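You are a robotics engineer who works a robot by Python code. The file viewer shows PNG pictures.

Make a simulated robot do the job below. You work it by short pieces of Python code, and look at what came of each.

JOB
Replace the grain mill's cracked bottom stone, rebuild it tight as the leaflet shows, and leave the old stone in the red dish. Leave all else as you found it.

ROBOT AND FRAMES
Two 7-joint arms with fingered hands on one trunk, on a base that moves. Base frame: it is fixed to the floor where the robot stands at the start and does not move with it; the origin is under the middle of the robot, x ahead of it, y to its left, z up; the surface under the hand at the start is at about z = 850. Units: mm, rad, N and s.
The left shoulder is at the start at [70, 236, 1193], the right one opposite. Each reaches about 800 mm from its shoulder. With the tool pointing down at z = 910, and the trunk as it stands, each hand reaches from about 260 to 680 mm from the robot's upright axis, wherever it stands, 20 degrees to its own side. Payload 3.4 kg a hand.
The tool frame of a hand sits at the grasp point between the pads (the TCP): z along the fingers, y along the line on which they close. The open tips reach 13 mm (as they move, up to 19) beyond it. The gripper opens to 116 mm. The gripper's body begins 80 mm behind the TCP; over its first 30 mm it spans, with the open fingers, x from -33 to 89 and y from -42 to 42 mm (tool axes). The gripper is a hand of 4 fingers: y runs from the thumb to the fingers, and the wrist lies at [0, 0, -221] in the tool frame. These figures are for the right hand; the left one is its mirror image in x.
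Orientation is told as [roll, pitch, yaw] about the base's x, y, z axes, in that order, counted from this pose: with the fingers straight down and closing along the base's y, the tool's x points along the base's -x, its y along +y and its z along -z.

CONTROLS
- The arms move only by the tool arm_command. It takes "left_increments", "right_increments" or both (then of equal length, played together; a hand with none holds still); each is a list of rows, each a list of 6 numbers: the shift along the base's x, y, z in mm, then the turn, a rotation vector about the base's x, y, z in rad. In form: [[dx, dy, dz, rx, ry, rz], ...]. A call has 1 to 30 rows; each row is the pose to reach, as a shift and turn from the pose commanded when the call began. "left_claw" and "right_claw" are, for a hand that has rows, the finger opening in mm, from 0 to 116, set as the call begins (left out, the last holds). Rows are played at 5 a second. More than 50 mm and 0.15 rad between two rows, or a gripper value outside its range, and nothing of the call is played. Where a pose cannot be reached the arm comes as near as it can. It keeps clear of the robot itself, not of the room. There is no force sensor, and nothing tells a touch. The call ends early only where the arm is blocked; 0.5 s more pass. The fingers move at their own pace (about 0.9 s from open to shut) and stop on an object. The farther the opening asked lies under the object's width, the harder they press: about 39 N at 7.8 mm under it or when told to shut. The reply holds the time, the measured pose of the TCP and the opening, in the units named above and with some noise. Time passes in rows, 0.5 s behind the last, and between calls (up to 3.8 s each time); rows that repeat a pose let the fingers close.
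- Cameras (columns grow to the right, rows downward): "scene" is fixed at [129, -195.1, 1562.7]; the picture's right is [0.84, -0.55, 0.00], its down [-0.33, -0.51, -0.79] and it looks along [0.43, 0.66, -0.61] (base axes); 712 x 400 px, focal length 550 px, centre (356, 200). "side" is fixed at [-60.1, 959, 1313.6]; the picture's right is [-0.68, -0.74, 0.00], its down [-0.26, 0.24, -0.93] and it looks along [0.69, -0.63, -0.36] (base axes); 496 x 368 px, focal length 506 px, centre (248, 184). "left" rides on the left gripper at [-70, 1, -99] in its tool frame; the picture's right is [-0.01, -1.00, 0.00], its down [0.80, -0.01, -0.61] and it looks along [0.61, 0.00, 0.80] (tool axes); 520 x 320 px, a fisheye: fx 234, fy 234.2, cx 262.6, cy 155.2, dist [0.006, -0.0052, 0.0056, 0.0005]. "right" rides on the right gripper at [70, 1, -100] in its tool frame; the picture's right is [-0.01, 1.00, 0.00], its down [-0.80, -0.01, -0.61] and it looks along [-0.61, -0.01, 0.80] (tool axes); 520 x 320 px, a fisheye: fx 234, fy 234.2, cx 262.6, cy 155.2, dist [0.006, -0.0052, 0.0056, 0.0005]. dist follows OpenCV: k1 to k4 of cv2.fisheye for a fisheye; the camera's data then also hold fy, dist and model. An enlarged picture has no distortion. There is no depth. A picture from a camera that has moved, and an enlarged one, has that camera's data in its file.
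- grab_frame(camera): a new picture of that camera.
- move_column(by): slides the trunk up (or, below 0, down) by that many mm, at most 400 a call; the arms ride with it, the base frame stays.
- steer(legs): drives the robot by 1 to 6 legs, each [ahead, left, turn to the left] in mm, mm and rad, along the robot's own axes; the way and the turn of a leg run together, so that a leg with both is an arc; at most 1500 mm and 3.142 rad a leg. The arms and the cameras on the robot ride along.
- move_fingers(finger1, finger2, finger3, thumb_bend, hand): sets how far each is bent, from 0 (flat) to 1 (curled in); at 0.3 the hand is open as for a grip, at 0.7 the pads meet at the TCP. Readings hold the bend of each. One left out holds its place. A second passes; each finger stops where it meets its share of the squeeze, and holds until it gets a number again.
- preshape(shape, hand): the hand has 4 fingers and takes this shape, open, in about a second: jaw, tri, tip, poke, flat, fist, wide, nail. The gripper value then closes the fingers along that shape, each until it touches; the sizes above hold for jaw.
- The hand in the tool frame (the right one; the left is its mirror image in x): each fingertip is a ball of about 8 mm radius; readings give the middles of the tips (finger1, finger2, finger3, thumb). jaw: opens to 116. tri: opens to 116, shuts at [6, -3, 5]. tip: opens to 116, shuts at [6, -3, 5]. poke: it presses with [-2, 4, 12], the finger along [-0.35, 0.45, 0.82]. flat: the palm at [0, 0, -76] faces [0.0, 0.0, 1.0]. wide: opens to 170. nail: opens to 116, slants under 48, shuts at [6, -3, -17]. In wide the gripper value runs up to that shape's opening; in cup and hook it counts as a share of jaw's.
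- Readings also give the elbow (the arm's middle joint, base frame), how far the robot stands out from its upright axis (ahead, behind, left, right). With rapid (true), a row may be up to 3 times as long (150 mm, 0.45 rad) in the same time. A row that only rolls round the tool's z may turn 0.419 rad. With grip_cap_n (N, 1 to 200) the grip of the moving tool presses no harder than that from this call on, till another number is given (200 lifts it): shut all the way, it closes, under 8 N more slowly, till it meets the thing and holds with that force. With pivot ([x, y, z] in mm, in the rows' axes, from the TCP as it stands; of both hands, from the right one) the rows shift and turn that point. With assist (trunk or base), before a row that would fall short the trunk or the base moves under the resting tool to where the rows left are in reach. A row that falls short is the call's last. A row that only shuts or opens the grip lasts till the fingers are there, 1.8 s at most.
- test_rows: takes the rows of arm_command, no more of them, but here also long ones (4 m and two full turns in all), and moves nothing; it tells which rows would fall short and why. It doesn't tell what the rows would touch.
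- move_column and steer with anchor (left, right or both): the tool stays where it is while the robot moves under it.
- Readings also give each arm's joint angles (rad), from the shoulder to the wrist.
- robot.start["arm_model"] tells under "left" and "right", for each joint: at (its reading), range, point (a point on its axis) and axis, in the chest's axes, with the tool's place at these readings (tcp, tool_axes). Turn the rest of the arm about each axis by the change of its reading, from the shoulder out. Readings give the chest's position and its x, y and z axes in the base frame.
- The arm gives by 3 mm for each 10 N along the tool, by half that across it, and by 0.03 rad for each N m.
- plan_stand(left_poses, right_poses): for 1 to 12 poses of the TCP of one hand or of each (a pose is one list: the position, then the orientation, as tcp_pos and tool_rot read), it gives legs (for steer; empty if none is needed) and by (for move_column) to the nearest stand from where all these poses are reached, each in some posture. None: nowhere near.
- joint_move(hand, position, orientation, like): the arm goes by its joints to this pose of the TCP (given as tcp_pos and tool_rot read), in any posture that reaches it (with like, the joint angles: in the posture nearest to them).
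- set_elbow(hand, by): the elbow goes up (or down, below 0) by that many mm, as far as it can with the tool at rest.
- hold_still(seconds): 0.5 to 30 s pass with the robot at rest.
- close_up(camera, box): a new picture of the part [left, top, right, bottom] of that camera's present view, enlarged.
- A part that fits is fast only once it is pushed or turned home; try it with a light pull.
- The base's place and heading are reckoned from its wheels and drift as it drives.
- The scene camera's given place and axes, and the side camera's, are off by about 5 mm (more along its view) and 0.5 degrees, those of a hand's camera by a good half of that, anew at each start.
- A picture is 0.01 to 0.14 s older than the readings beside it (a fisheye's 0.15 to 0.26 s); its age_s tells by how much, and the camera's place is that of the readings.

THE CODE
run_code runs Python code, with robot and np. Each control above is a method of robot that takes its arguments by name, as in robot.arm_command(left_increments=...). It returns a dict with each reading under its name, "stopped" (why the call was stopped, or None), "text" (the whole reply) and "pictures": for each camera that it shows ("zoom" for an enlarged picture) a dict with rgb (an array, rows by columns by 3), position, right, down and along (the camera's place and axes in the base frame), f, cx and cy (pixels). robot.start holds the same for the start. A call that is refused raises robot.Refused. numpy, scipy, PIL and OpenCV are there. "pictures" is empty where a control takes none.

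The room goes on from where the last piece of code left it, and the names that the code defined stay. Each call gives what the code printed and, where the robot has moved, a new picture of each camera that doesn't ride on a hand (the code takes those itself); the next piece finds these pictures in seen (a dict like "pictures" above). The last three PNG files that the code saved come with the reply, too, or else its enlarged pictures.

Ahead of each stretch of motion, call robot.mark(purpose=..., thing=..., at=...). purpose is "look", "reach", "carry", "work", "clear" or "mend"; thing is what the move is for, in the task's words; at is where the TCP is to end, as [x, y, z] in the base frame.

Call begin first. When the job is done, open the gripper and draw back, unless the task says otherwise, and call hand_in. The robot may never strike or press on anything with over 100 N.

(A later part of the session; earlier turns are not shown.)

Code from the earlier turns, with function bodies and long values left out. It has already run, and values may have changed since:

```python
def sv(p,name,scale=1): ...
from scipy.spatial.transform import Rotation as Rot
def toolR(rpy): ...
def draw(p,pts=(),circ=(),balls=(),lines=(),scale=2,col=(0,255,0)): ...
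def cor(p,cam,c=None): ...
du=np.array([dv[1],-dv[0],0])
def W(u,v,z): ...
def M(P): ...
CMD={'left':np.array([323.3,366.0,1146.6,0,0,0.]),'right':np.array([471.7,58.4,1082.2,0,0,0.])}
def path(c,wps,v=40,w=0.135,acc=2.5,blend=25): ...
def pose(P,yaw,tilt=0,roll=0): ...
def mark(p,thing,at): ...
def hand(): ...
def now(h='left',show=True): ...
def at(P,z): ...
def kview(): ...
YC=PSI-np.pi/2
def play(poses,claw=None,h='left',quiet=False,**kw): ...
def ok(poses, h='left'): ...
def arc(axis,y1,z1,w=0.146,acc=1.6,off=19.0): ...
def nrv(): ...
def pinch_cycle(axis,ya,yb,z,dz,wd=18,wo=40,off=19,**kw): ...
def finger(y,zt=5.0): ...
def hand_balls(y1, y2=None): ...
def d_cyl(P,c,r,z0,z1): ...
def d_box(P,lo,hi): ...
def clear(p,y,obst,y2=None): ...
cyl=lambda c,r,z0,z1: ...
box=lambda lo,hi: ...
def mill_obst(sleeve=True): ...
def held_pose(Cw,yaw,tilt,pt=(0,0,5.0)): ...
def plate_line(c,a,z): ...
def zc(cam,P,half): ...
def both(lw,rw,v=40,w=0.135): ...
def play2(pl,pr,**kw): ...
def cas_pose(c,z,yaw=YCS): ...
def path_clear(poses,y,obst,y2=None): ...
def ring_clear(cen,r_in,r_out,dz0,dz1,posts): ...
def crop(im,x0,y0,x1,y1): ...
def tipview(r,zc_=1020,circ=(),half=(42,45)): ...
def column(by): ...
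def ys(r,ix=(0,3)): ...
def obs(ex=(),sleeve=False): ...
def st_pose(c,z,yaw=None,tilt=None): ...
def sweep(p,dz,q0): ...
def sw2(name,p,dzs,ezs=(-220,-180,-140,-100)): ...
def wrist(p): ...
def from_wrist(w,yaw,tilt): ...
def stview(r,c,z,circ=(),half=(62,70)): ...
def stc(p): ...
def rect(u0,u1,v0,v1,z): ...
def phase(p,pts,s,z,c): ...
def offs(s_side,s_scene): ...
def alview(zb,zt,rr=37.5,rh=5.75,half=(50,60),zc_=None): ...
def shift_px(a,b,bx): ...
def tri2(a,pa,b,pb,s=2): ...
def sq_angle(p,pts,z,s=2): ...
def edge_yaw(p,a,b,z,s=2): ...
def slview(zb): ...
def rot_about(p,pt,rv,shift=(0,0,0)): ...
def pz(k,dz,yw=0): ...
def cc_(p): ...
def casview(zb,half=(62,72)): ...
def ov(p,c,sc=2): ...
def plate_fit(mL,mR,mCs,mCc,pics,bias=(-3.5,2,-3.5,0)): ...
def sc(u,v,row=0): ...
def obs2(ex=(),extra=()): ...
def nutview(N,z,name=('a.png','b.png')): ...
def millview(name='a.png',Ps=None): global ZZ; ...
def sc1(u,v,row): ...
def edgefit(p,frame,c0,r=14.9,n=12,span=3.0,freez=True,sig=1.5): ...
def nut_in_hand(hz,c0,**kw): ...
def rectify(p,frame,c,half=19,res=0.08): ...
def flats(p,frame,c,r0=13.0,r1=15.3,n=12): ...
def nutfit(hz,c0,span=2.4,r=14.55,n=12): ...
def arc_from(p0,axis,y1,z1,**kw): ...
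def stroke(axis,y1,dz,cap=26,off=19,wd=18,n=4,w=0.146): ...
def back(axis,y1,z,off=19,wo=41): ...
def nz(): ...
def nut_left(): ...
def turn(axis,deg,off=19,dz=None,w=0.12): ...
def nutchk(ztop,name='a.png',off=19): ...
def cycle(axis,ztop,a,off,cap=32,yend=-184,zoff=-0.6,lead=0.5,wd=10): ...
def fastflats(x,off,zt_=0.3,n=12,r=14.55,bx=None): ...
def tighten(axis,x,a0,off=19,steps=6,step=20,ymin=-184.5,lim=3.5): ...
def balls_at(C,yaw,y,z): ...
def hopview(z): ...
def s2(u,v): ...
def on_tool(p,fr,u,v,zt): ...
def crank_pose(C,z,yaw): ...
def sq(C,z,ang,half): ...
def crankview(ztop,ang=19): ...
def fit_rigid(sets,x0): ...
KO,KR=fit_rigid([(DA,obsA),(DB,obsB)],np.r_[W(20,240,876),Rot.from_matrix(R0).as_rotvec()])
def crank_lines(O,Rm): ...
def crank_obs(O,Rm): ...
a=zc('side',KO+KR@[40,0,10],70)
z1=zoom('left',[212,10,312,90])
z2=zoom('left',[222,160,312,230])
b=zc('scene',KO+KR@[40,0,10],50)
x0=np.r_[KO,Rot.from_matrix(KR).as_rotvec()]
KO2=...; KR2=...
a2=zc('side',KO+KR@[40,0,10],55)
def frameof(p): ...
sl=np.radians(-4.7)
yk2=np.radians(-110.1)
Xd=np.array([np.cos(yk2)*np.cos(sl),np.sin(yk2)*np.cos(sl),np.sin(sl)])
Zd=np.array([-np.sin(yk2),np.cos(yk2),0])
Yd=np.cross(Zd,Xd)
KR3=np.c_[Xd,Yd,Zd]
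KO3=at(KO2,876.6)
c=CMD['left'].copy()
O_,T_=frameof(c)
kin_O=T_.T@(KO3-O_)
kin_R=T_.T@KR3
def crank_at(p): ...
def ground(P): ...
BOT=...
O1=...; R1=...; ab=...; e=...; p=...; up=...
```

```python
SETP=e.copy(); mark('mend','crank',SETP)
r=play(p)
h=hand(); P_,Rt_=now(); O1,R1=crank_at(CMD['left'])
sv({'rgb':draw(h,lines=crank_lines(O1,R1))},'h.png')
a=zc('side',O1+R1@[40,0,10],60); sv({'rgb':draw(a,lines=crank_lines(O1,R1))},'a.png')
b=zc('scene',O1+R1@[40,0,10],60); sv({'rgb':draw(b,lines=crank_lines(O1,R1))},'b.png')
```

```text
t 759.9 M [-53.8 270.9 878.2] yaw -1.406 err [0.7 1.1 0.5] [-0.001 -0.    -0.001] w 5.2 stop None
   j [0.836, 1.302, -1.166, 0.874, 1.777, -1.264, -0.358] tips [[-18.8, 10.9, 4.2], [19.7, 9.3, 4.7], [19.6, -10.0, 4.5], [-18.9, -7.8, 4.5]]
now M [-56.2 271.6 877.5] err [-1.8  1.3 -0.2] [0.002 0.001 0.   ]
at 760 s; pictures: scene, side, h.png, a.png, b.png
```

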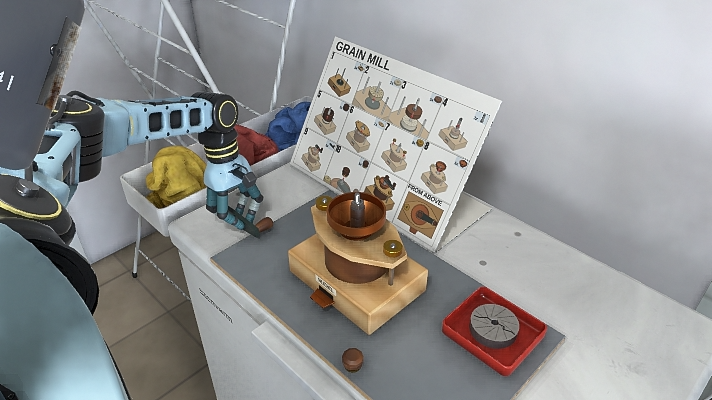

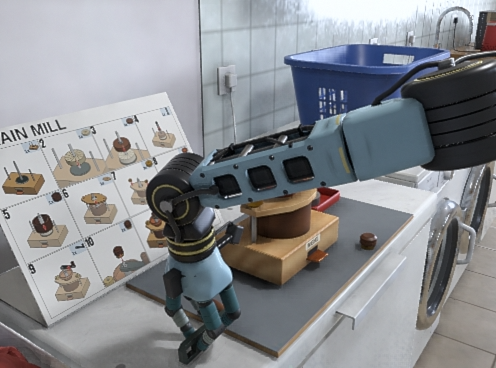

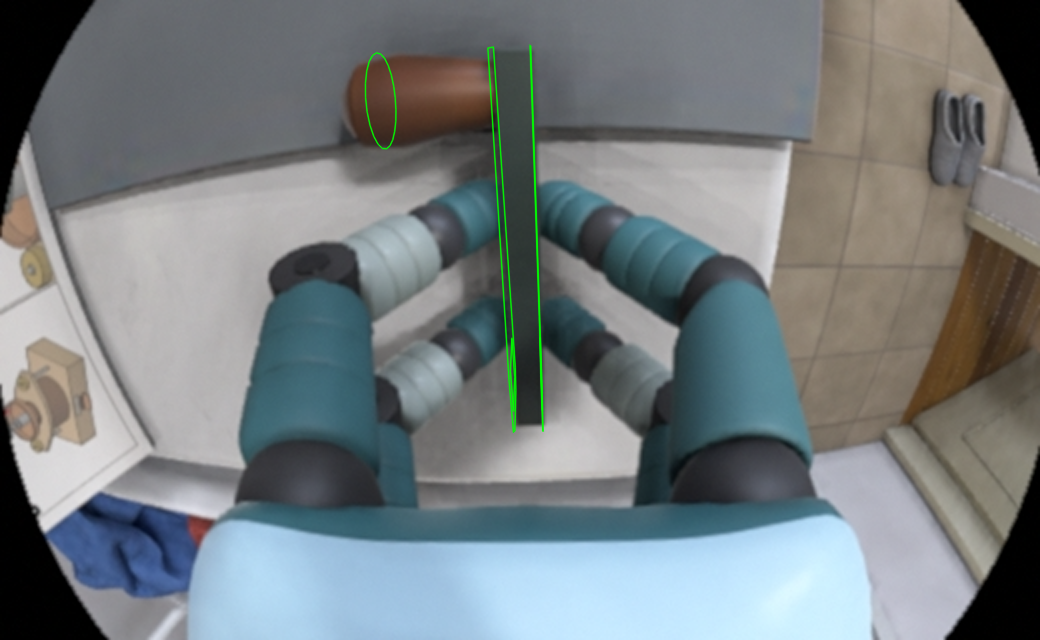

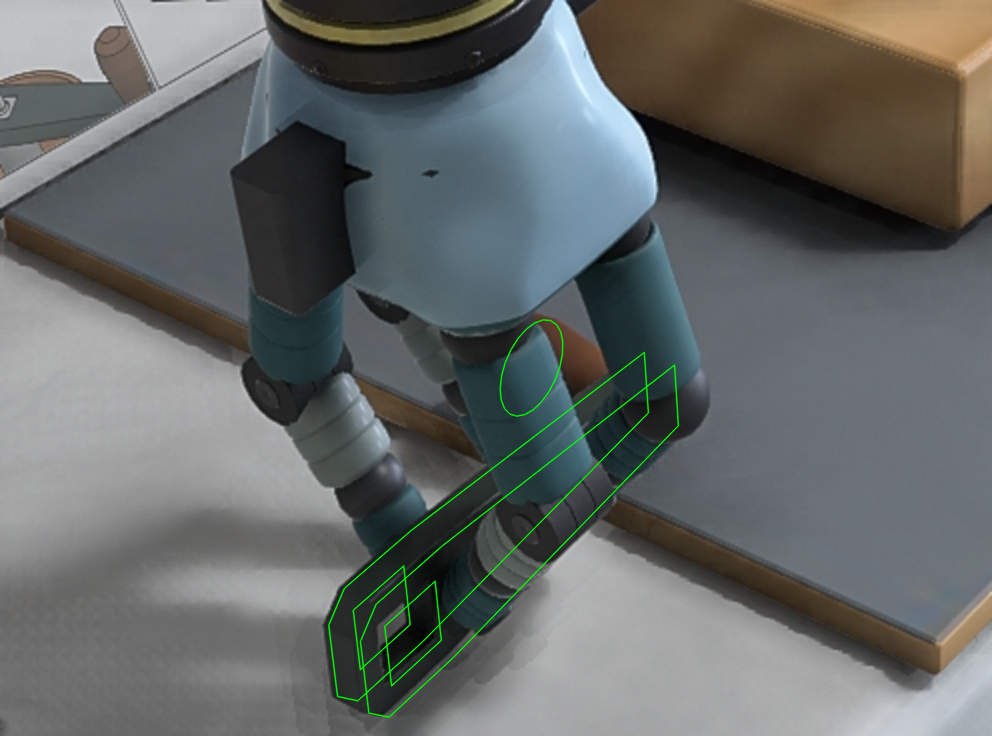

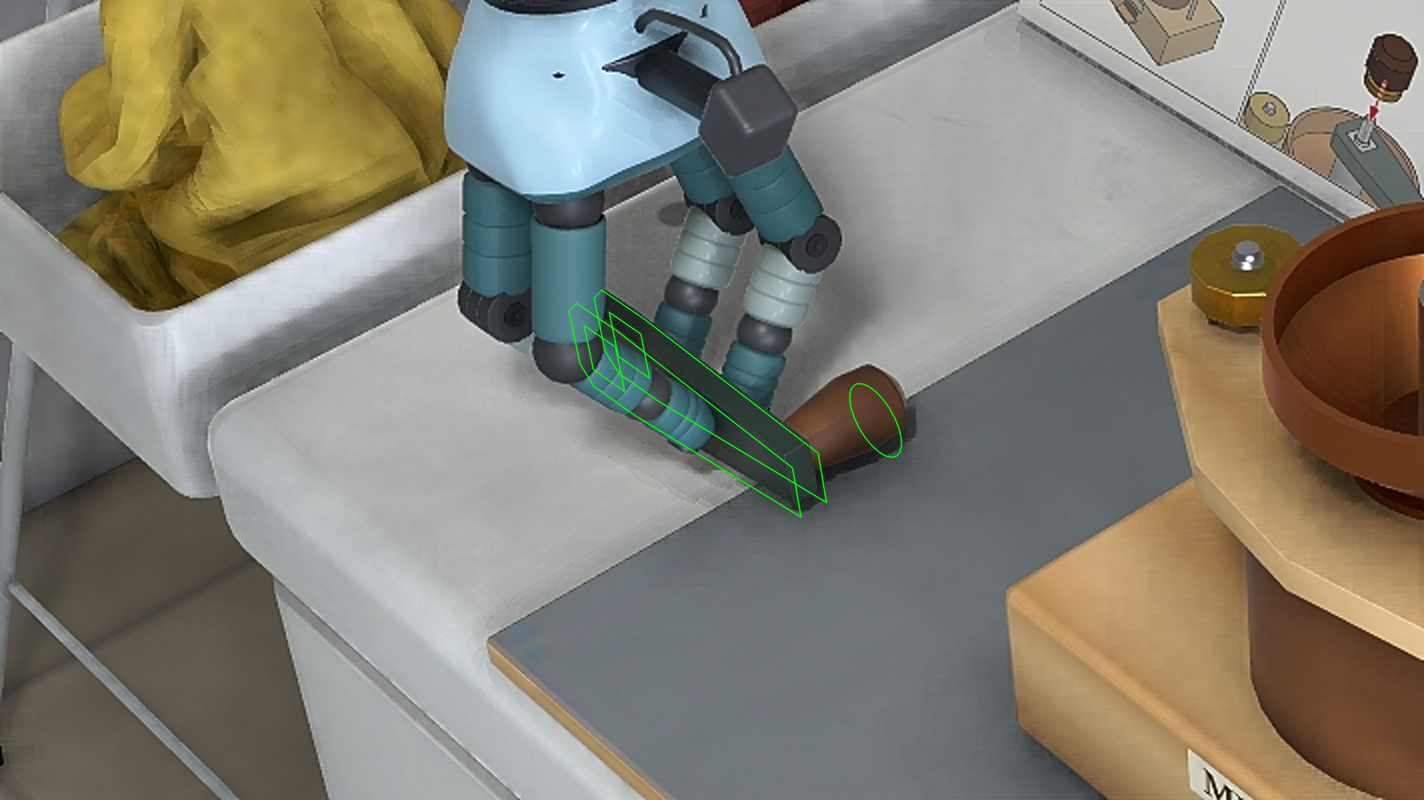

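```python
c=CMD['left'].copy(); O_,T_=frameof(c)
for x in (-19,19):
    q=(O_+T_@[x,12.5,5]-O1)@R1; print(q.round(1),'above pivot',(np.interp(q[0],[-9,72],[15.5,10.7])-q[1]).round(1))
print(R1.round(2), du)
```

```text
[55.1 -4.9 16.1] above pivot 16.6
[17.3 -1.8 18.1] above pivot 15.8
[[ 0.21  0.01  0.98]
 [-0.97 -0.06  0.21]
 [ 0.06 -1.   -0.01]] [0.977 0.214 0.   ]
at 760 s; pictures: none, as the robot has not moved
```

```python
s1=c.copy(); s1[2]+=3.5; s1[:3]-=10*du
s2=c.copy(); s2[2]+=3.5; s2[:3]-=45*du
mark('mend','crank',s2)
p=[c,c]+path(c,[(s1,7),(s2,7)],acc=1.5)
print(ok(p))
r=play(p,claw=44)
h=hand(); P_,Rt_=now()
sv(h,'h.png',2)
a=zc('side',W(-70,270,865),60); sv(a,'a.png',2)
b=zc('scene',W(-70,270,865),60); sv(b,'b.png',2)
```

```text
True
t 763.3 M [-98.7 270.9 879.9] yaw -1.406 err [ 0.8  1.1 -1.3] [ 0.002 -0.003  0.   ] w 44.2 stop None
   j [0.707, 1.508, -1.196, 1.159, 1.887, -1.14, -0.3] tips [[-18.6, 30.0, 4.3], [18.7, 29.9, 5.2], [19.4, -30.4, 5.0], [-19.4, -30.2, 3.6]]
now M [-99.5 272.4 880.1] err [-0.2  2.4 -1. ] [ 0.002 -0.003 -0.   ]
at 763 s; pictures: scene, side, h.png, a.png, b.png
```

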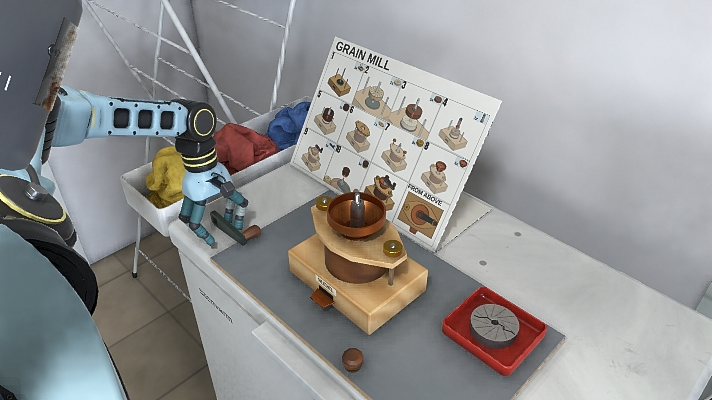

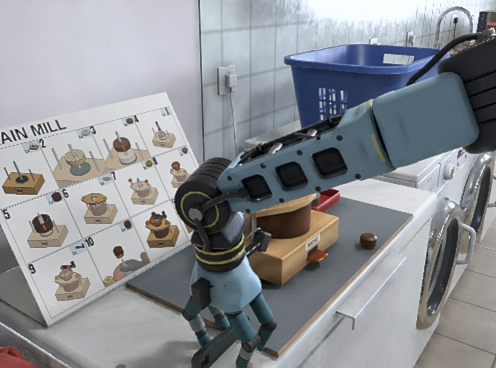

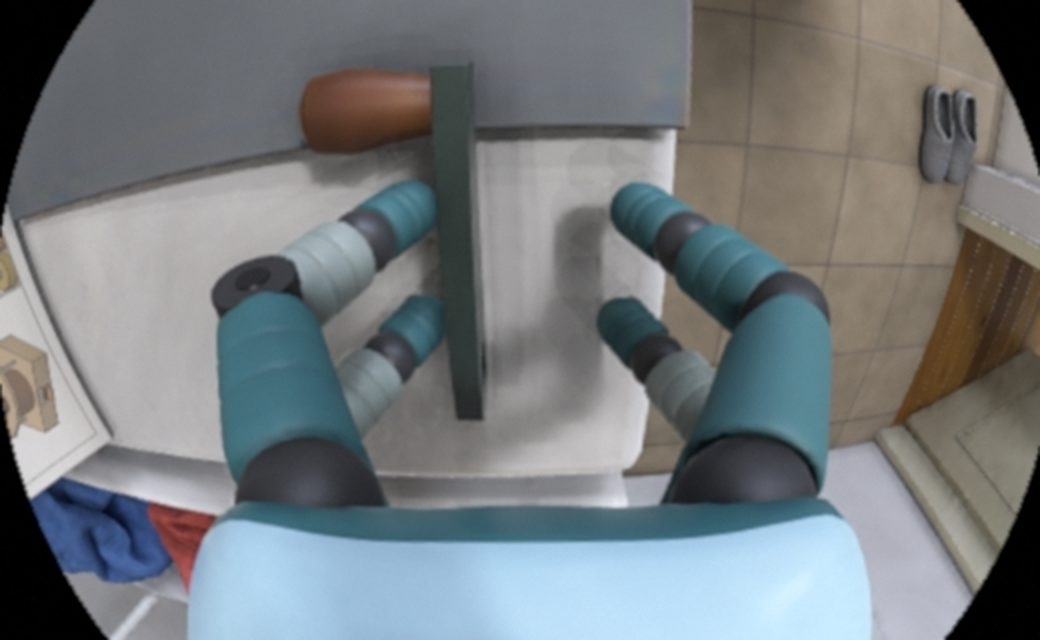

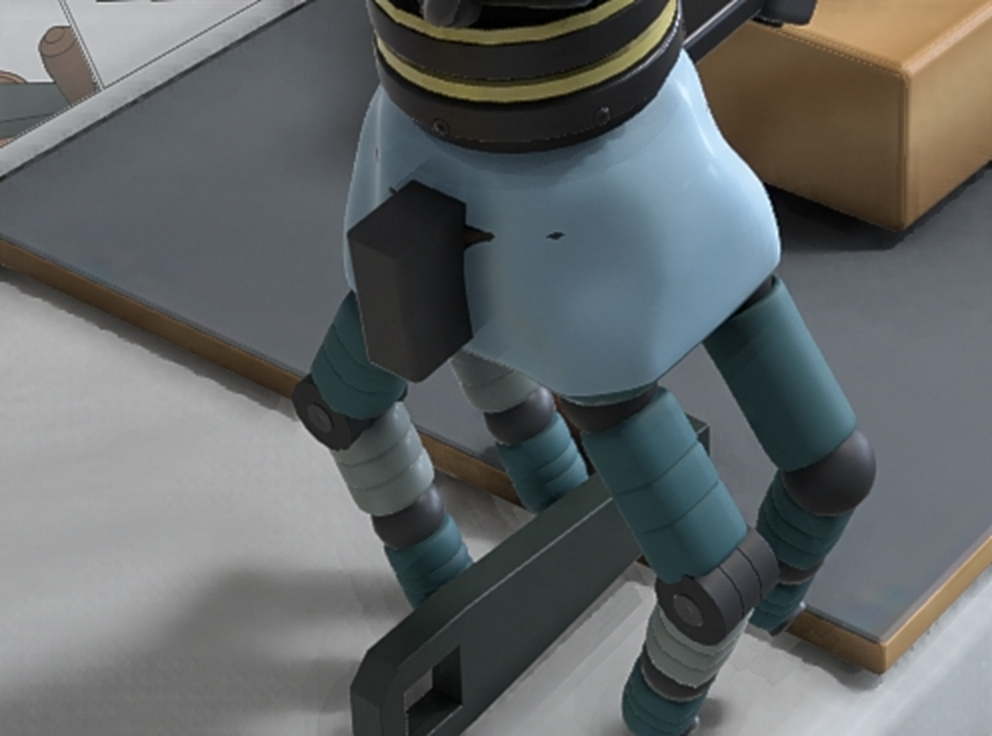

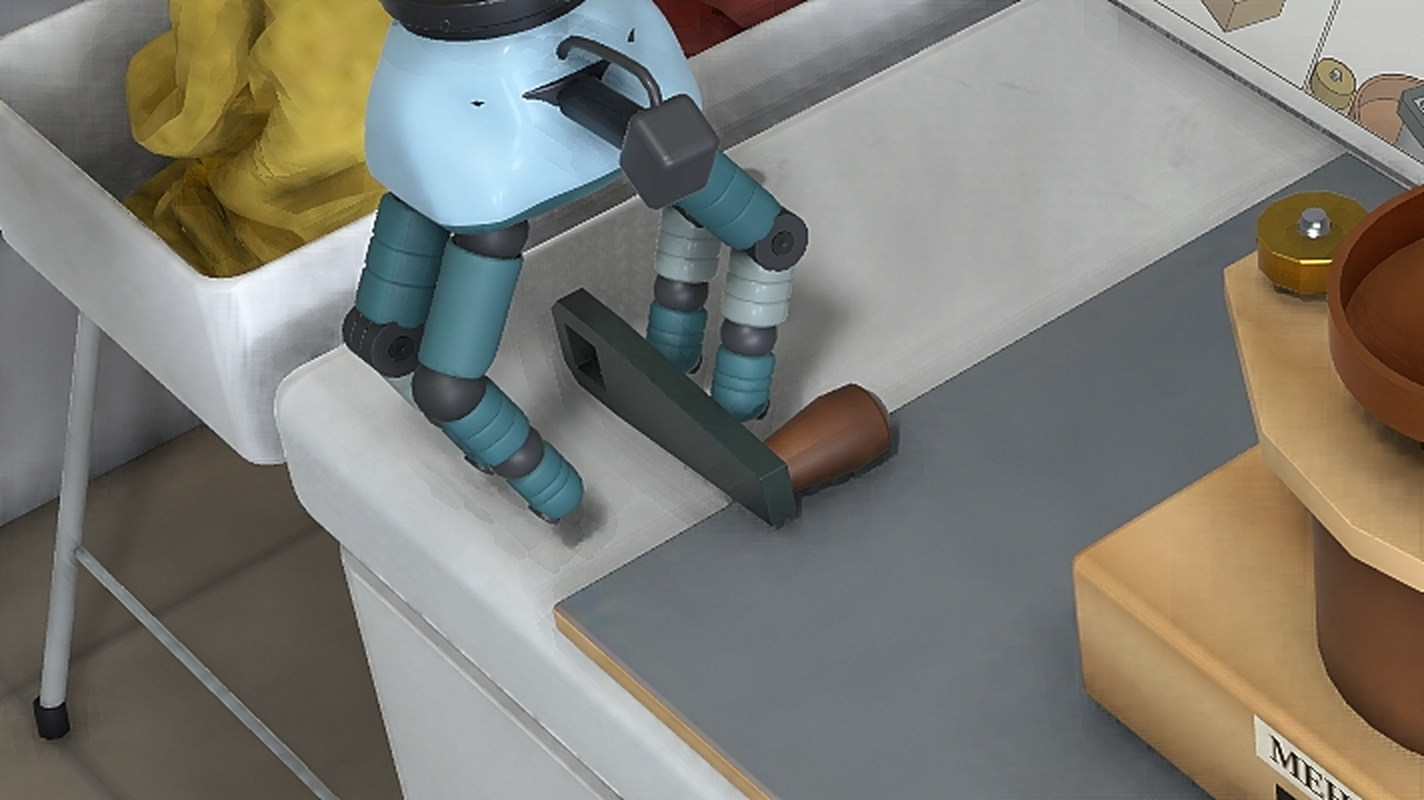

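```python
x0=np.r_[O1-27*du,Rot.from_matrix(R1).as_rotvec()]
sets=[(b,[((-9,-15.5,9),(583,289)),((-9,-15.5,0),(558,301)),((95.3,-8.9,0),(760,476)),((95.3,-8.9,9),(787,464)),((95.3,8.9,0),(772,526)),((95.3,8.9,9),(797,514))]),
(a,[((-9,-15.5,9),(369,648)),((-9,-15.5,0),(401,662)),((95.3,-8.9,0),(711,428)),((8.2,-8.2,0),(460,645)),((-8.2,-8.2,0),(405,693)),((8.2,8.2,0),(462,702))]),
(h,[((95.3,-8.9,9),(431,68)),((95.3,-8.9,0),(466,66)),((-9,-15.5,9),(456,418)),((-9,-15.5,0),(482,418))])]
KO,KR=fit_rigid(sets,x0)
print(M(KO),KR.round(3),np.degrees(np.arctan2(KR[1,0],KR[0,0])))
for X,Y in ((-9,15.5),(11.4,15.5),(72,10.7),(95.3,8.9),(42,-13.1)): print(X,M(KO+KR@[X,Y,0]).round(1),M(KO+KR@[X,Y,9]).round(1))
sv({'rgb':draw(h,lines=crank_lines(KO,KR))},'h.png'); sv({'rgb':draw(a,lines=crank_lines(KO,KR))},'a.png'); sv({'rgb':draw(b,lines=crank_lines(KO,KR))},'b.png')
```

```text
rms 4.05 11.7
[-84.8   309.072 865.577] [[ 0.167  0.028  0.986]
 [-0.984 -0.065  0.168]
 [ 0.068 -0.998  0.017]] -80.36532127012963
-9 [-84.2 317.  849.5] [-75.2 316.6 849.7]
11.4 [-85.1 296.6 850.9] [-76.1 296.2 851. ]
72 [-88.  236.6 859.8] [-79.1 236.2 860. ]
95.3 [-89.2 213.5 863.2] [-80.2 213.1 863.4]
42 [-87.  268.1 881.5] [-78.  267.7 881.7]
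at 763 s; pictures: h.png, a.png, b.png
```

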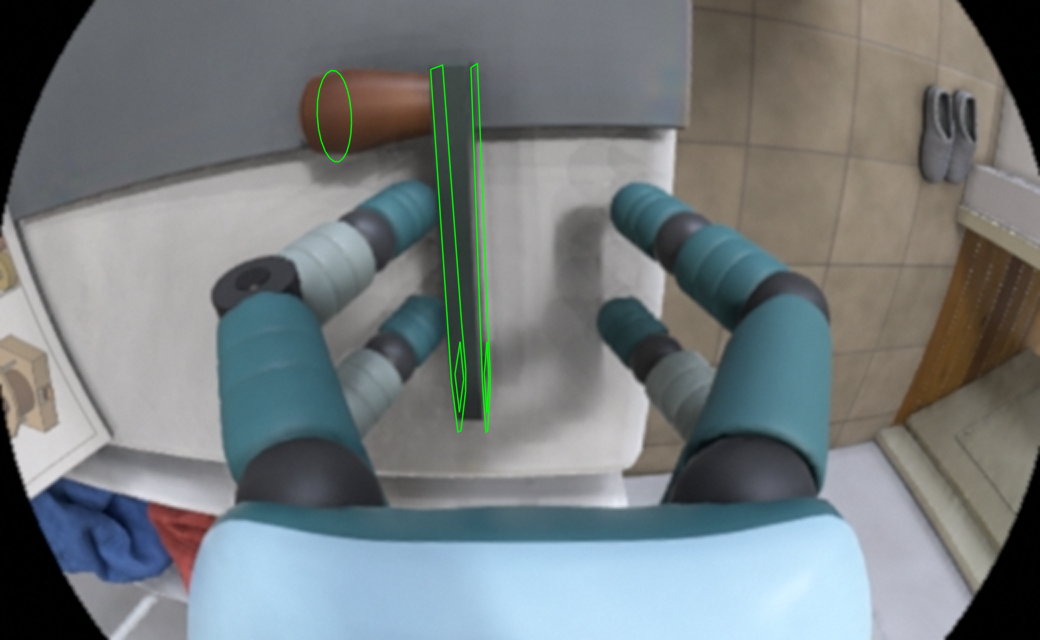

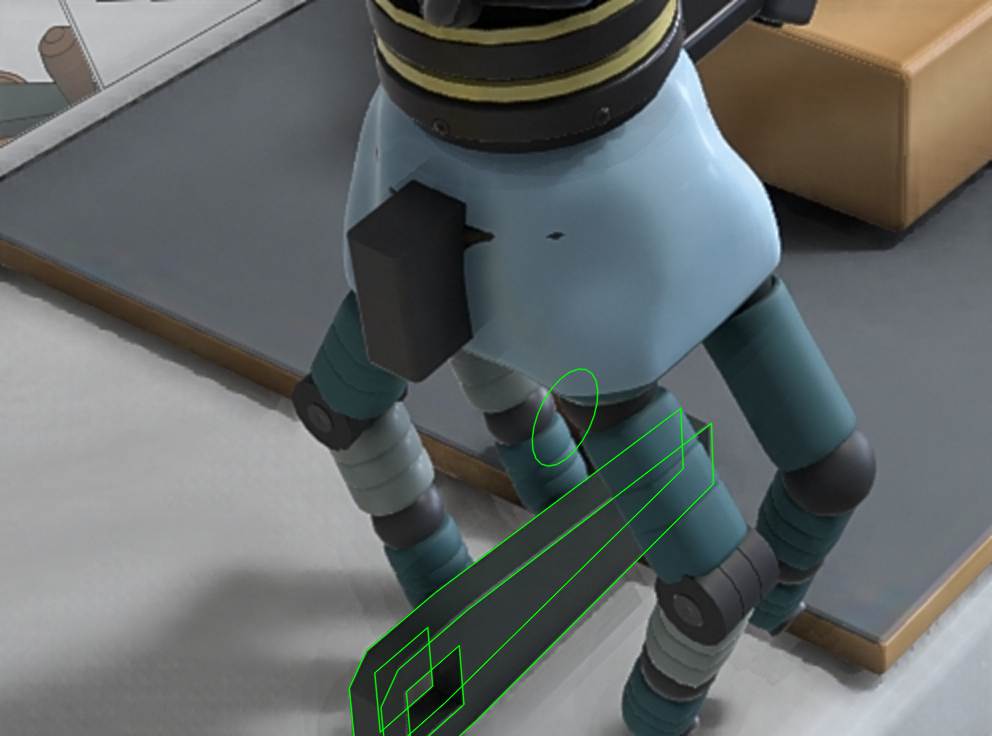

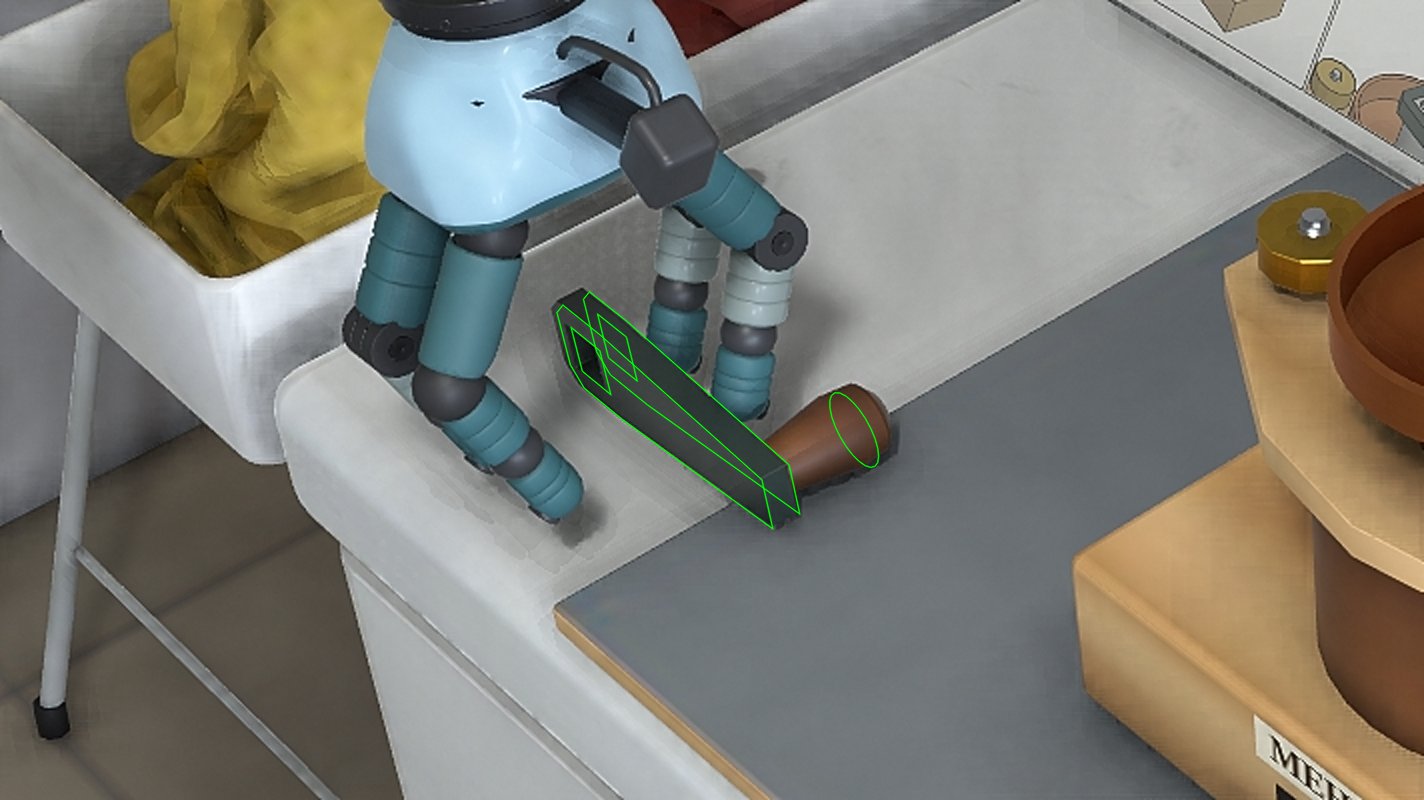

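```python
yk=np.arctan2(KR[1,0],KR[0,0]); TB=np.array([-19,-63,5.])
def ballpose(B,tilt,yaw,tb=TB):
    q=pose(B,yaw,tilt); q[:3]=np.array(B)-toolR(q[3:])@tb; return q
XB=44; HT=12.9
B0=KO+KR@[XB,-(HT+8),2.5]; print(M(B0))
tl=np.radians(-8)
c=CMD['left'].copy(); up=c.copy(); up[2]+=27
hv=ballpose(B0+[0,0,14],tl,yk); e=ballpose(B0+[0,0,3.5],tl,yk)
p=path(c,[(up,14),(hv,25),(e,8)],w=0.13,acc=1.5)
o=obs2(ex=('crank','handle'))+crank_obs(KO,KR)
for q in p: print(M(q[:3]).round(1),clear(q,63,o)[:2],clear(q,40,o)[:1])
print(ok(p))
```

```text
[-84.665 266.552 889.475]
[-99.7 270.  885.7] [(8.4, 'handle', 'tip'), (19.9, 'mat', 'tip')] [(7.9, 'handle', 'tip')]
[-99.7 270.  898.4] [(15.4, 'handle', 'tip'), (31.5, 'mat', 'tip')] [(12.3, 'arm', 'tip')]
[-90.7 271.3 907.5] [(25.4, 'handle', 'tip'), (40.0, 'mat', 'tip')] [(22.5, 'handle', 'tip')]
[-67.8 274.7 909.3] [(41.3, 'arm', 'tip'), (41.5, 'mat', 'tip')] [(22.6, 'arm', 'tip')]
[-43.2 278.4 910.2] [(22.2, 'arm', 'tip'), (39.5, 'handle', 'tip')] [(14.7, 'arm', 'tip')]
[-24.5 281.1 909.1] [(12.3, 'arm', 'tip'), (32.7, 'handle', 'tip')] [(15.8, 'arm', 'tip')]
[-20.9 281.7 903.1] [(6.0, 'arm', 'tip'), (29.3, 'handle', 'tip')] [(13.5, 'arm', 'tip')]
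[-20.9 281.7 900.6] [(3.5, 'arm', 'tip'), (28.1, 'handle', 'tip')] [(11.9, 'arm', 'tip')]
True
at 763 s; pictures: scene, side
```

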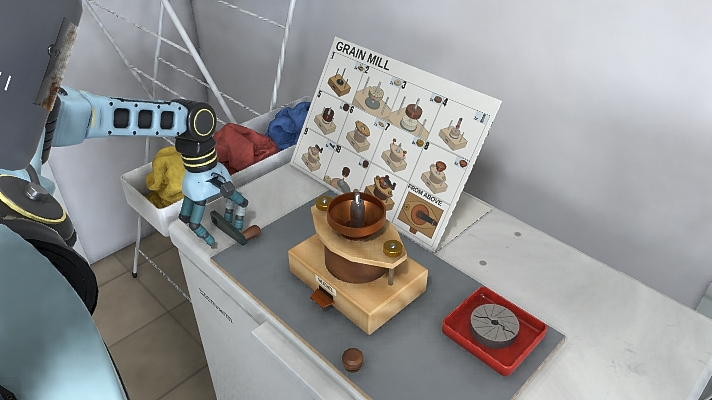

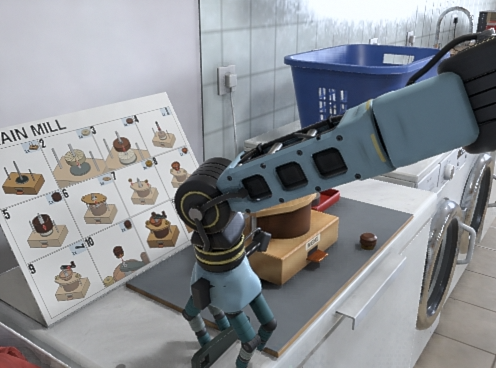

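```python
mark('mend','crank',e)
r=play(p,claw=110)
h=hand(); P_,Rt_=now(); tp=np.array(r['left_fingertips']); Bw=P_+tp@Rt_.T
print([( (q-KO)@KR).round(1) for q in Bw])
a=zc('side',B0+[0,0,-8],30); b=zc('scene',B0+[0,0,-8],35)
bl=[(q,8) for q in Bw]
sv({'rgb':draw(h,lines=crank_lines(KO,KR),balls=bl)},'h.png'); sv({'rgb':draw(a,lines=crank_lines(KO,KR),balls=bl)},'a.png'); sv({'rgb':draw(b,lines=crank_lines(KO,KR),balls=bl)},'b.png')
```

```text
t 765.4 M [-19.8 280.3 899.8] yaw -1.403 err [ 1.3 -1.1 -0.8] [ 0.002 -0.002 -0.003] w 110.3 stop None
   j [0.894, 1.258, -1.11, 0.988, 1.367, -1.285, -0.105] tips [[-18.6, 63.1, 5.2], [19.3, 63.1, 5.4], [19.4, -62.7, 4.9], [-19.5, -62.9, 5.0]]
now M [-21.  282.9 899.9] err [-0.4  1.2 -0.7] [ 0.001 -0.004 -0.003]
[array([ 42.7, -21.8, 128.4]), array([  5.6, -29.4, 128.6]), array([  5.2, -31.6,   2.8]), array([ 43.3, -23.4,   2.4])]
at 765 s; pictures: scene, side, h.png, a.png, b.png
```

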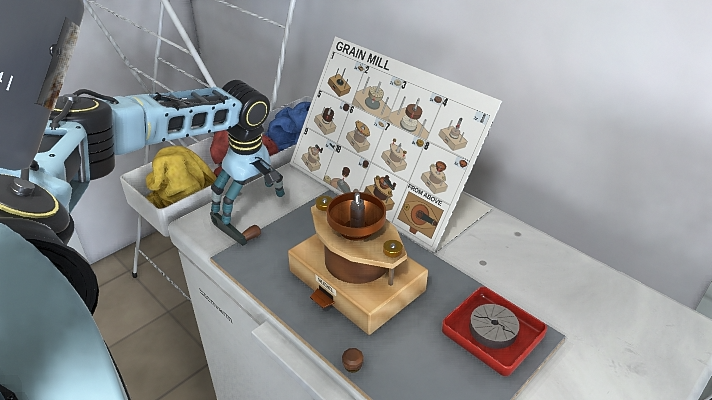

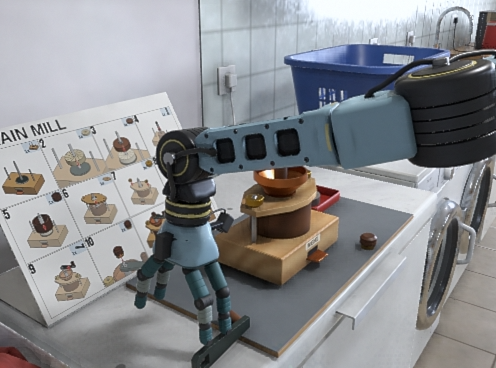

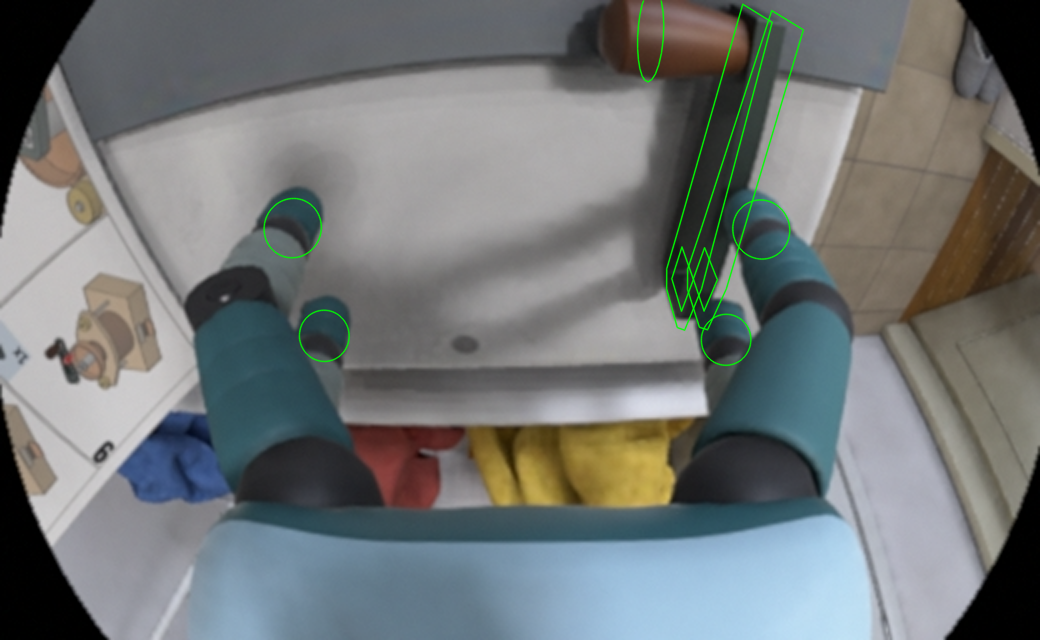

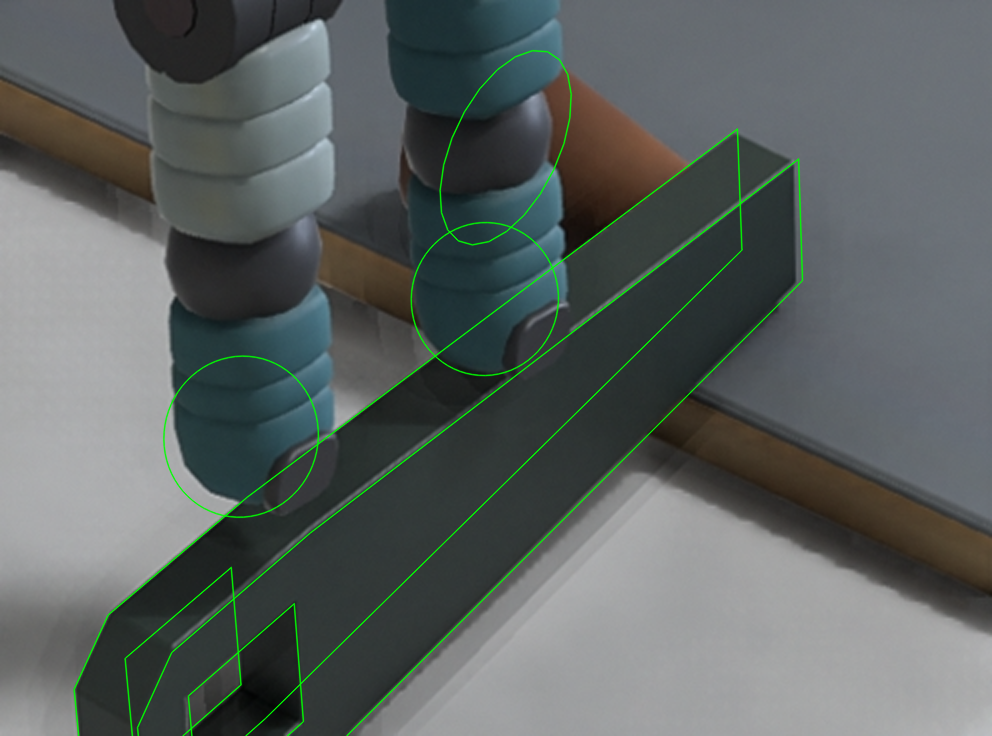

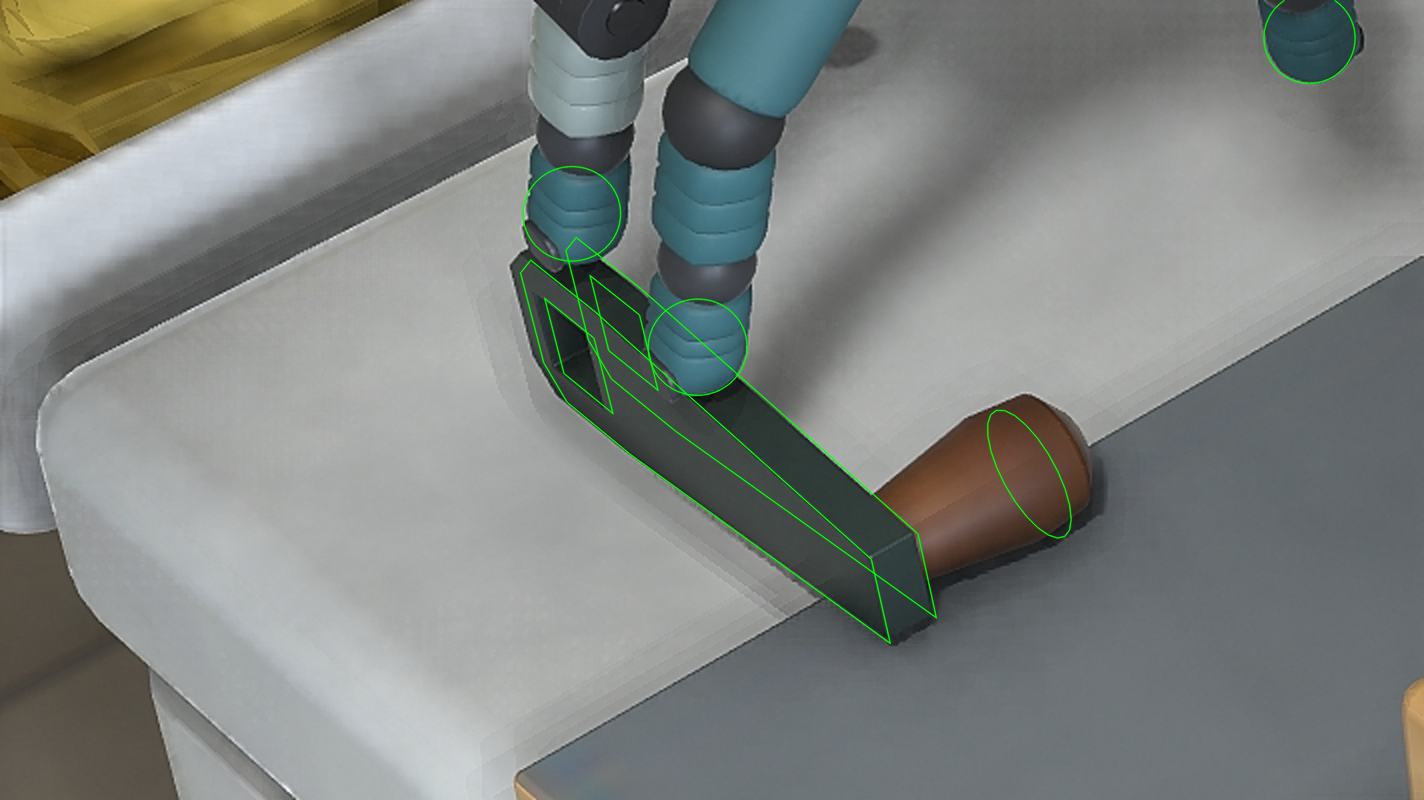

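```python
PA=KO+KR@[-9,15.5,0]; PB=KO+KR@[76,10.4,0]; axv=(PB-PA)/np.linalg.norm(PB-PA)
if (Rot.from_rotvec(0.1*axv).apply(KR@[0,-1,0]))@KR[:,2]>0: axv=-axv
errv=np.array([0.3,0.3,-0.8])
def tip_pose(th,dl=3.2):
    q=KO+KR@[43.5,-(21-dl),2.6+8*min(th,0.85)]
    return ballpose(PA+Rot.from_rotvec(th*axv).apply(q-PA)-errv,tl,yk)
p=[0.4*CMD['left']+0.6*tip_pose(0),tip_pose(0)]+[tip_pose(np.radians(t)) for t in (3,10,18,26,32)]
for q in p: print(M(q[:3]).round(1))
mark('mend','crank',tip_pose(1.3))
r=play(p)
a=zc('side',B0+[0,0,-12]-8*du,32); b=zc('scene',B0+[0,0,-12]-8*du,35)
Rq=Rot.from_rotvec(np.radians(32)*axv); ln=crank_lines(PA+Rq.apply(KO-PA),Rq.as_matrix()@KR)
sv({'rgb':draw(a,lines=ln)},'a.png'); sv({'rgb':draw(b,lines=ln)},'b.png')
```

```text
[-21.  281.7 897.1]
[-21.1 281.7 894.7]
[-22.2 281.8 894.8]
[-25.  281.9 894.9]
[-28.1 282.1 894.7]
[-31.2 282.2 894.3]
[-33.6 282.2 893.7]
t 767.2 M [-34.7 282.  893.7] yaw -1.403 err [-1.  -0.5 -0. ] [-0.001 -0.    -0.002] w 109.6 stop None
   j [0.841, 1.314, -1.114, 1.066, 1.396, -1.25, -0.073] tips [[-18.6, 63.1, 5.2], [19.3, 63.1, 5.4], [19.4, -62.7, 4.9], [-18.3, -63.5, 4.0]]
at 767 s; pictures: scene, side, a.png, b.png
```

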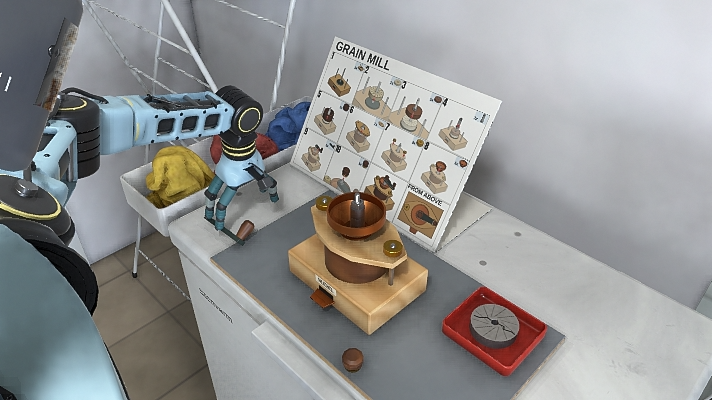

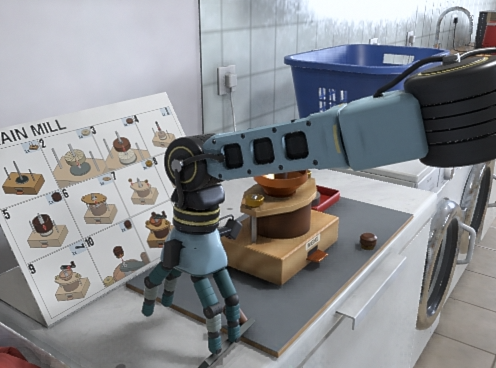

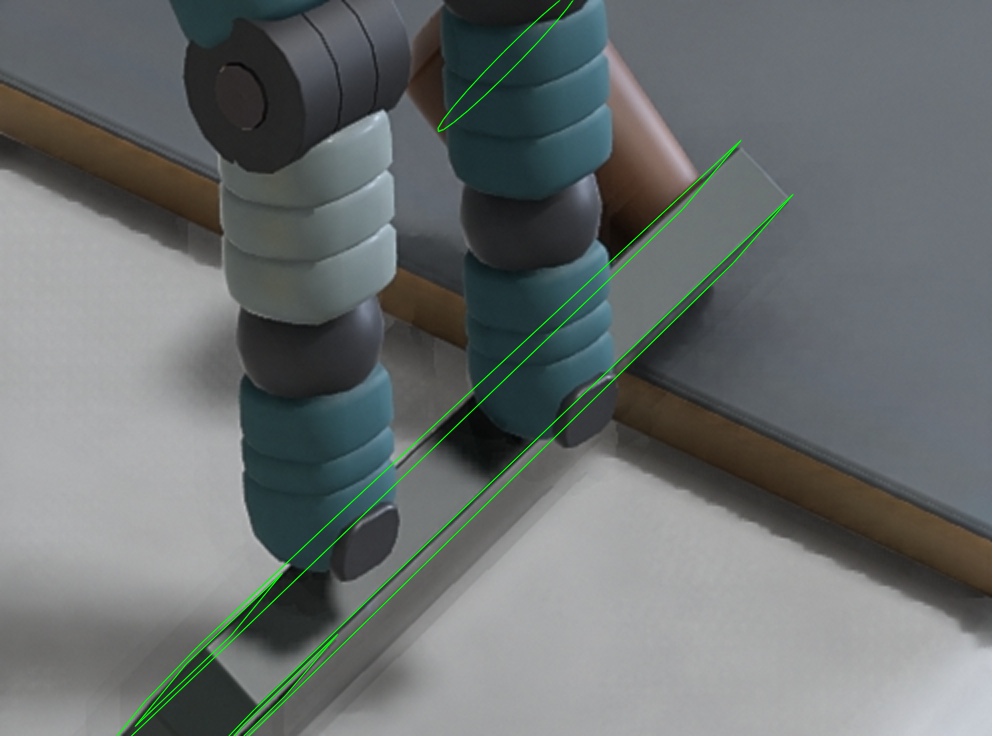

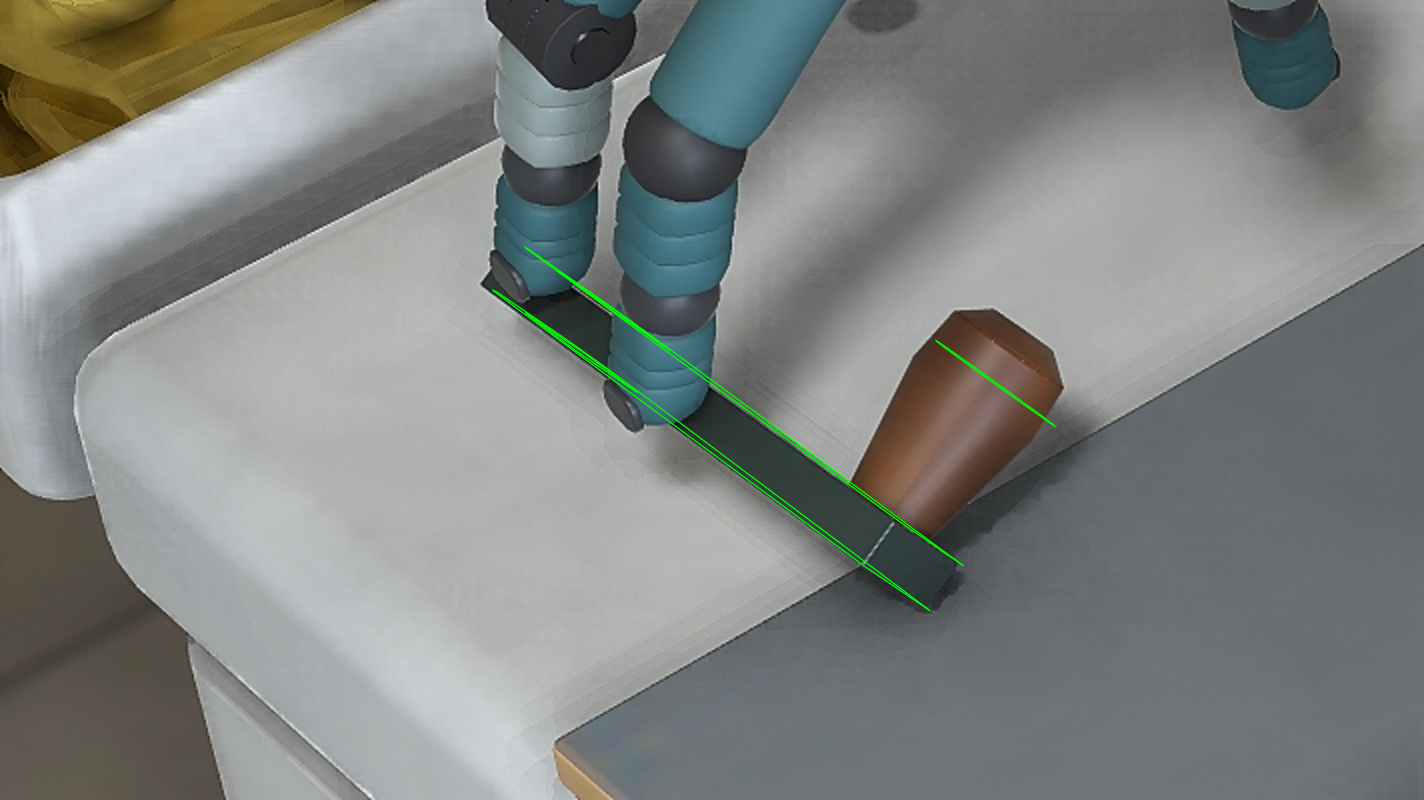

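```python
p=[tip_pose(np.radians(t),dl) for t,dl in ((38,3.2),(46,3.0),(54,2.6),(62,1.8),(69,0.0))]
l=p[-1].copy()
for d,z in ((5,-0.5),(10,0.5),(13,2)):
    q=l.copy(); q[:3]-=d*du; q[2]+=z; p.append(q)
for q in p: print(M(q[:3]).round(1),M(q[:3]+toolR(q[3:])@TB).round(1))
r=play(p)
Rq=Rot.from_rotvec(np.radians(89)*axv); O1,R1=PA+Rq.apply(KO-PA),Rq.as_matrix()@KR; ln=crank_lines(O1,R1)
a=zc('side',O1+R1@[40,0,10],55); b=zc('scene',O1+R1@[40,0,10],50); h=cor(hand(),'left')
sv({'rgb':draw(a,lines=ln)},'a.png'); sv({'rgb':draw(b,lines=ln)},'b.png'); sv({'rgb':draw(h,lines=ln)},'h.png')
```

```text
[-35.9 282.2 893. ] [-99.7 267.1 885.4]
[-39.1 282.2 891.9] [-102.9  267.1  884.3]
[-42.9 282.1 890. ] [-106.7  267.   882.4]
[-47.  281.9 887.4] [-110.7  266.8  879.8]
[-51.3 281.7 884.9] [-115.   266.6  877.3]
[-56.3 281.7 884.4] [-120.   266.6  876.8]
[-61.3 281.7 885.4] [-125.   266.6  877.8]
[-64.3 281.7 886.9] [-128.   266.6  879.3]
t 769.3 M [-66.7 282.2 887.7] yaw -1.403 err [-2.5 -0.1  0.8] [ 0.002 -0.004 -0.003] w 111.0 stop None
   j [0.749, 1.442, -1.134, 1.243, 1.45, -1.169, -0.002] tips [[-18.6, 63.1, 5.2], [19.3, 63.1, 5.4], [19.4, -62.7, 4.9], [-17.6, -63.8, 5.4]]
at 769 s; pictures: scene, side, a.png, b.png, h.png
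```

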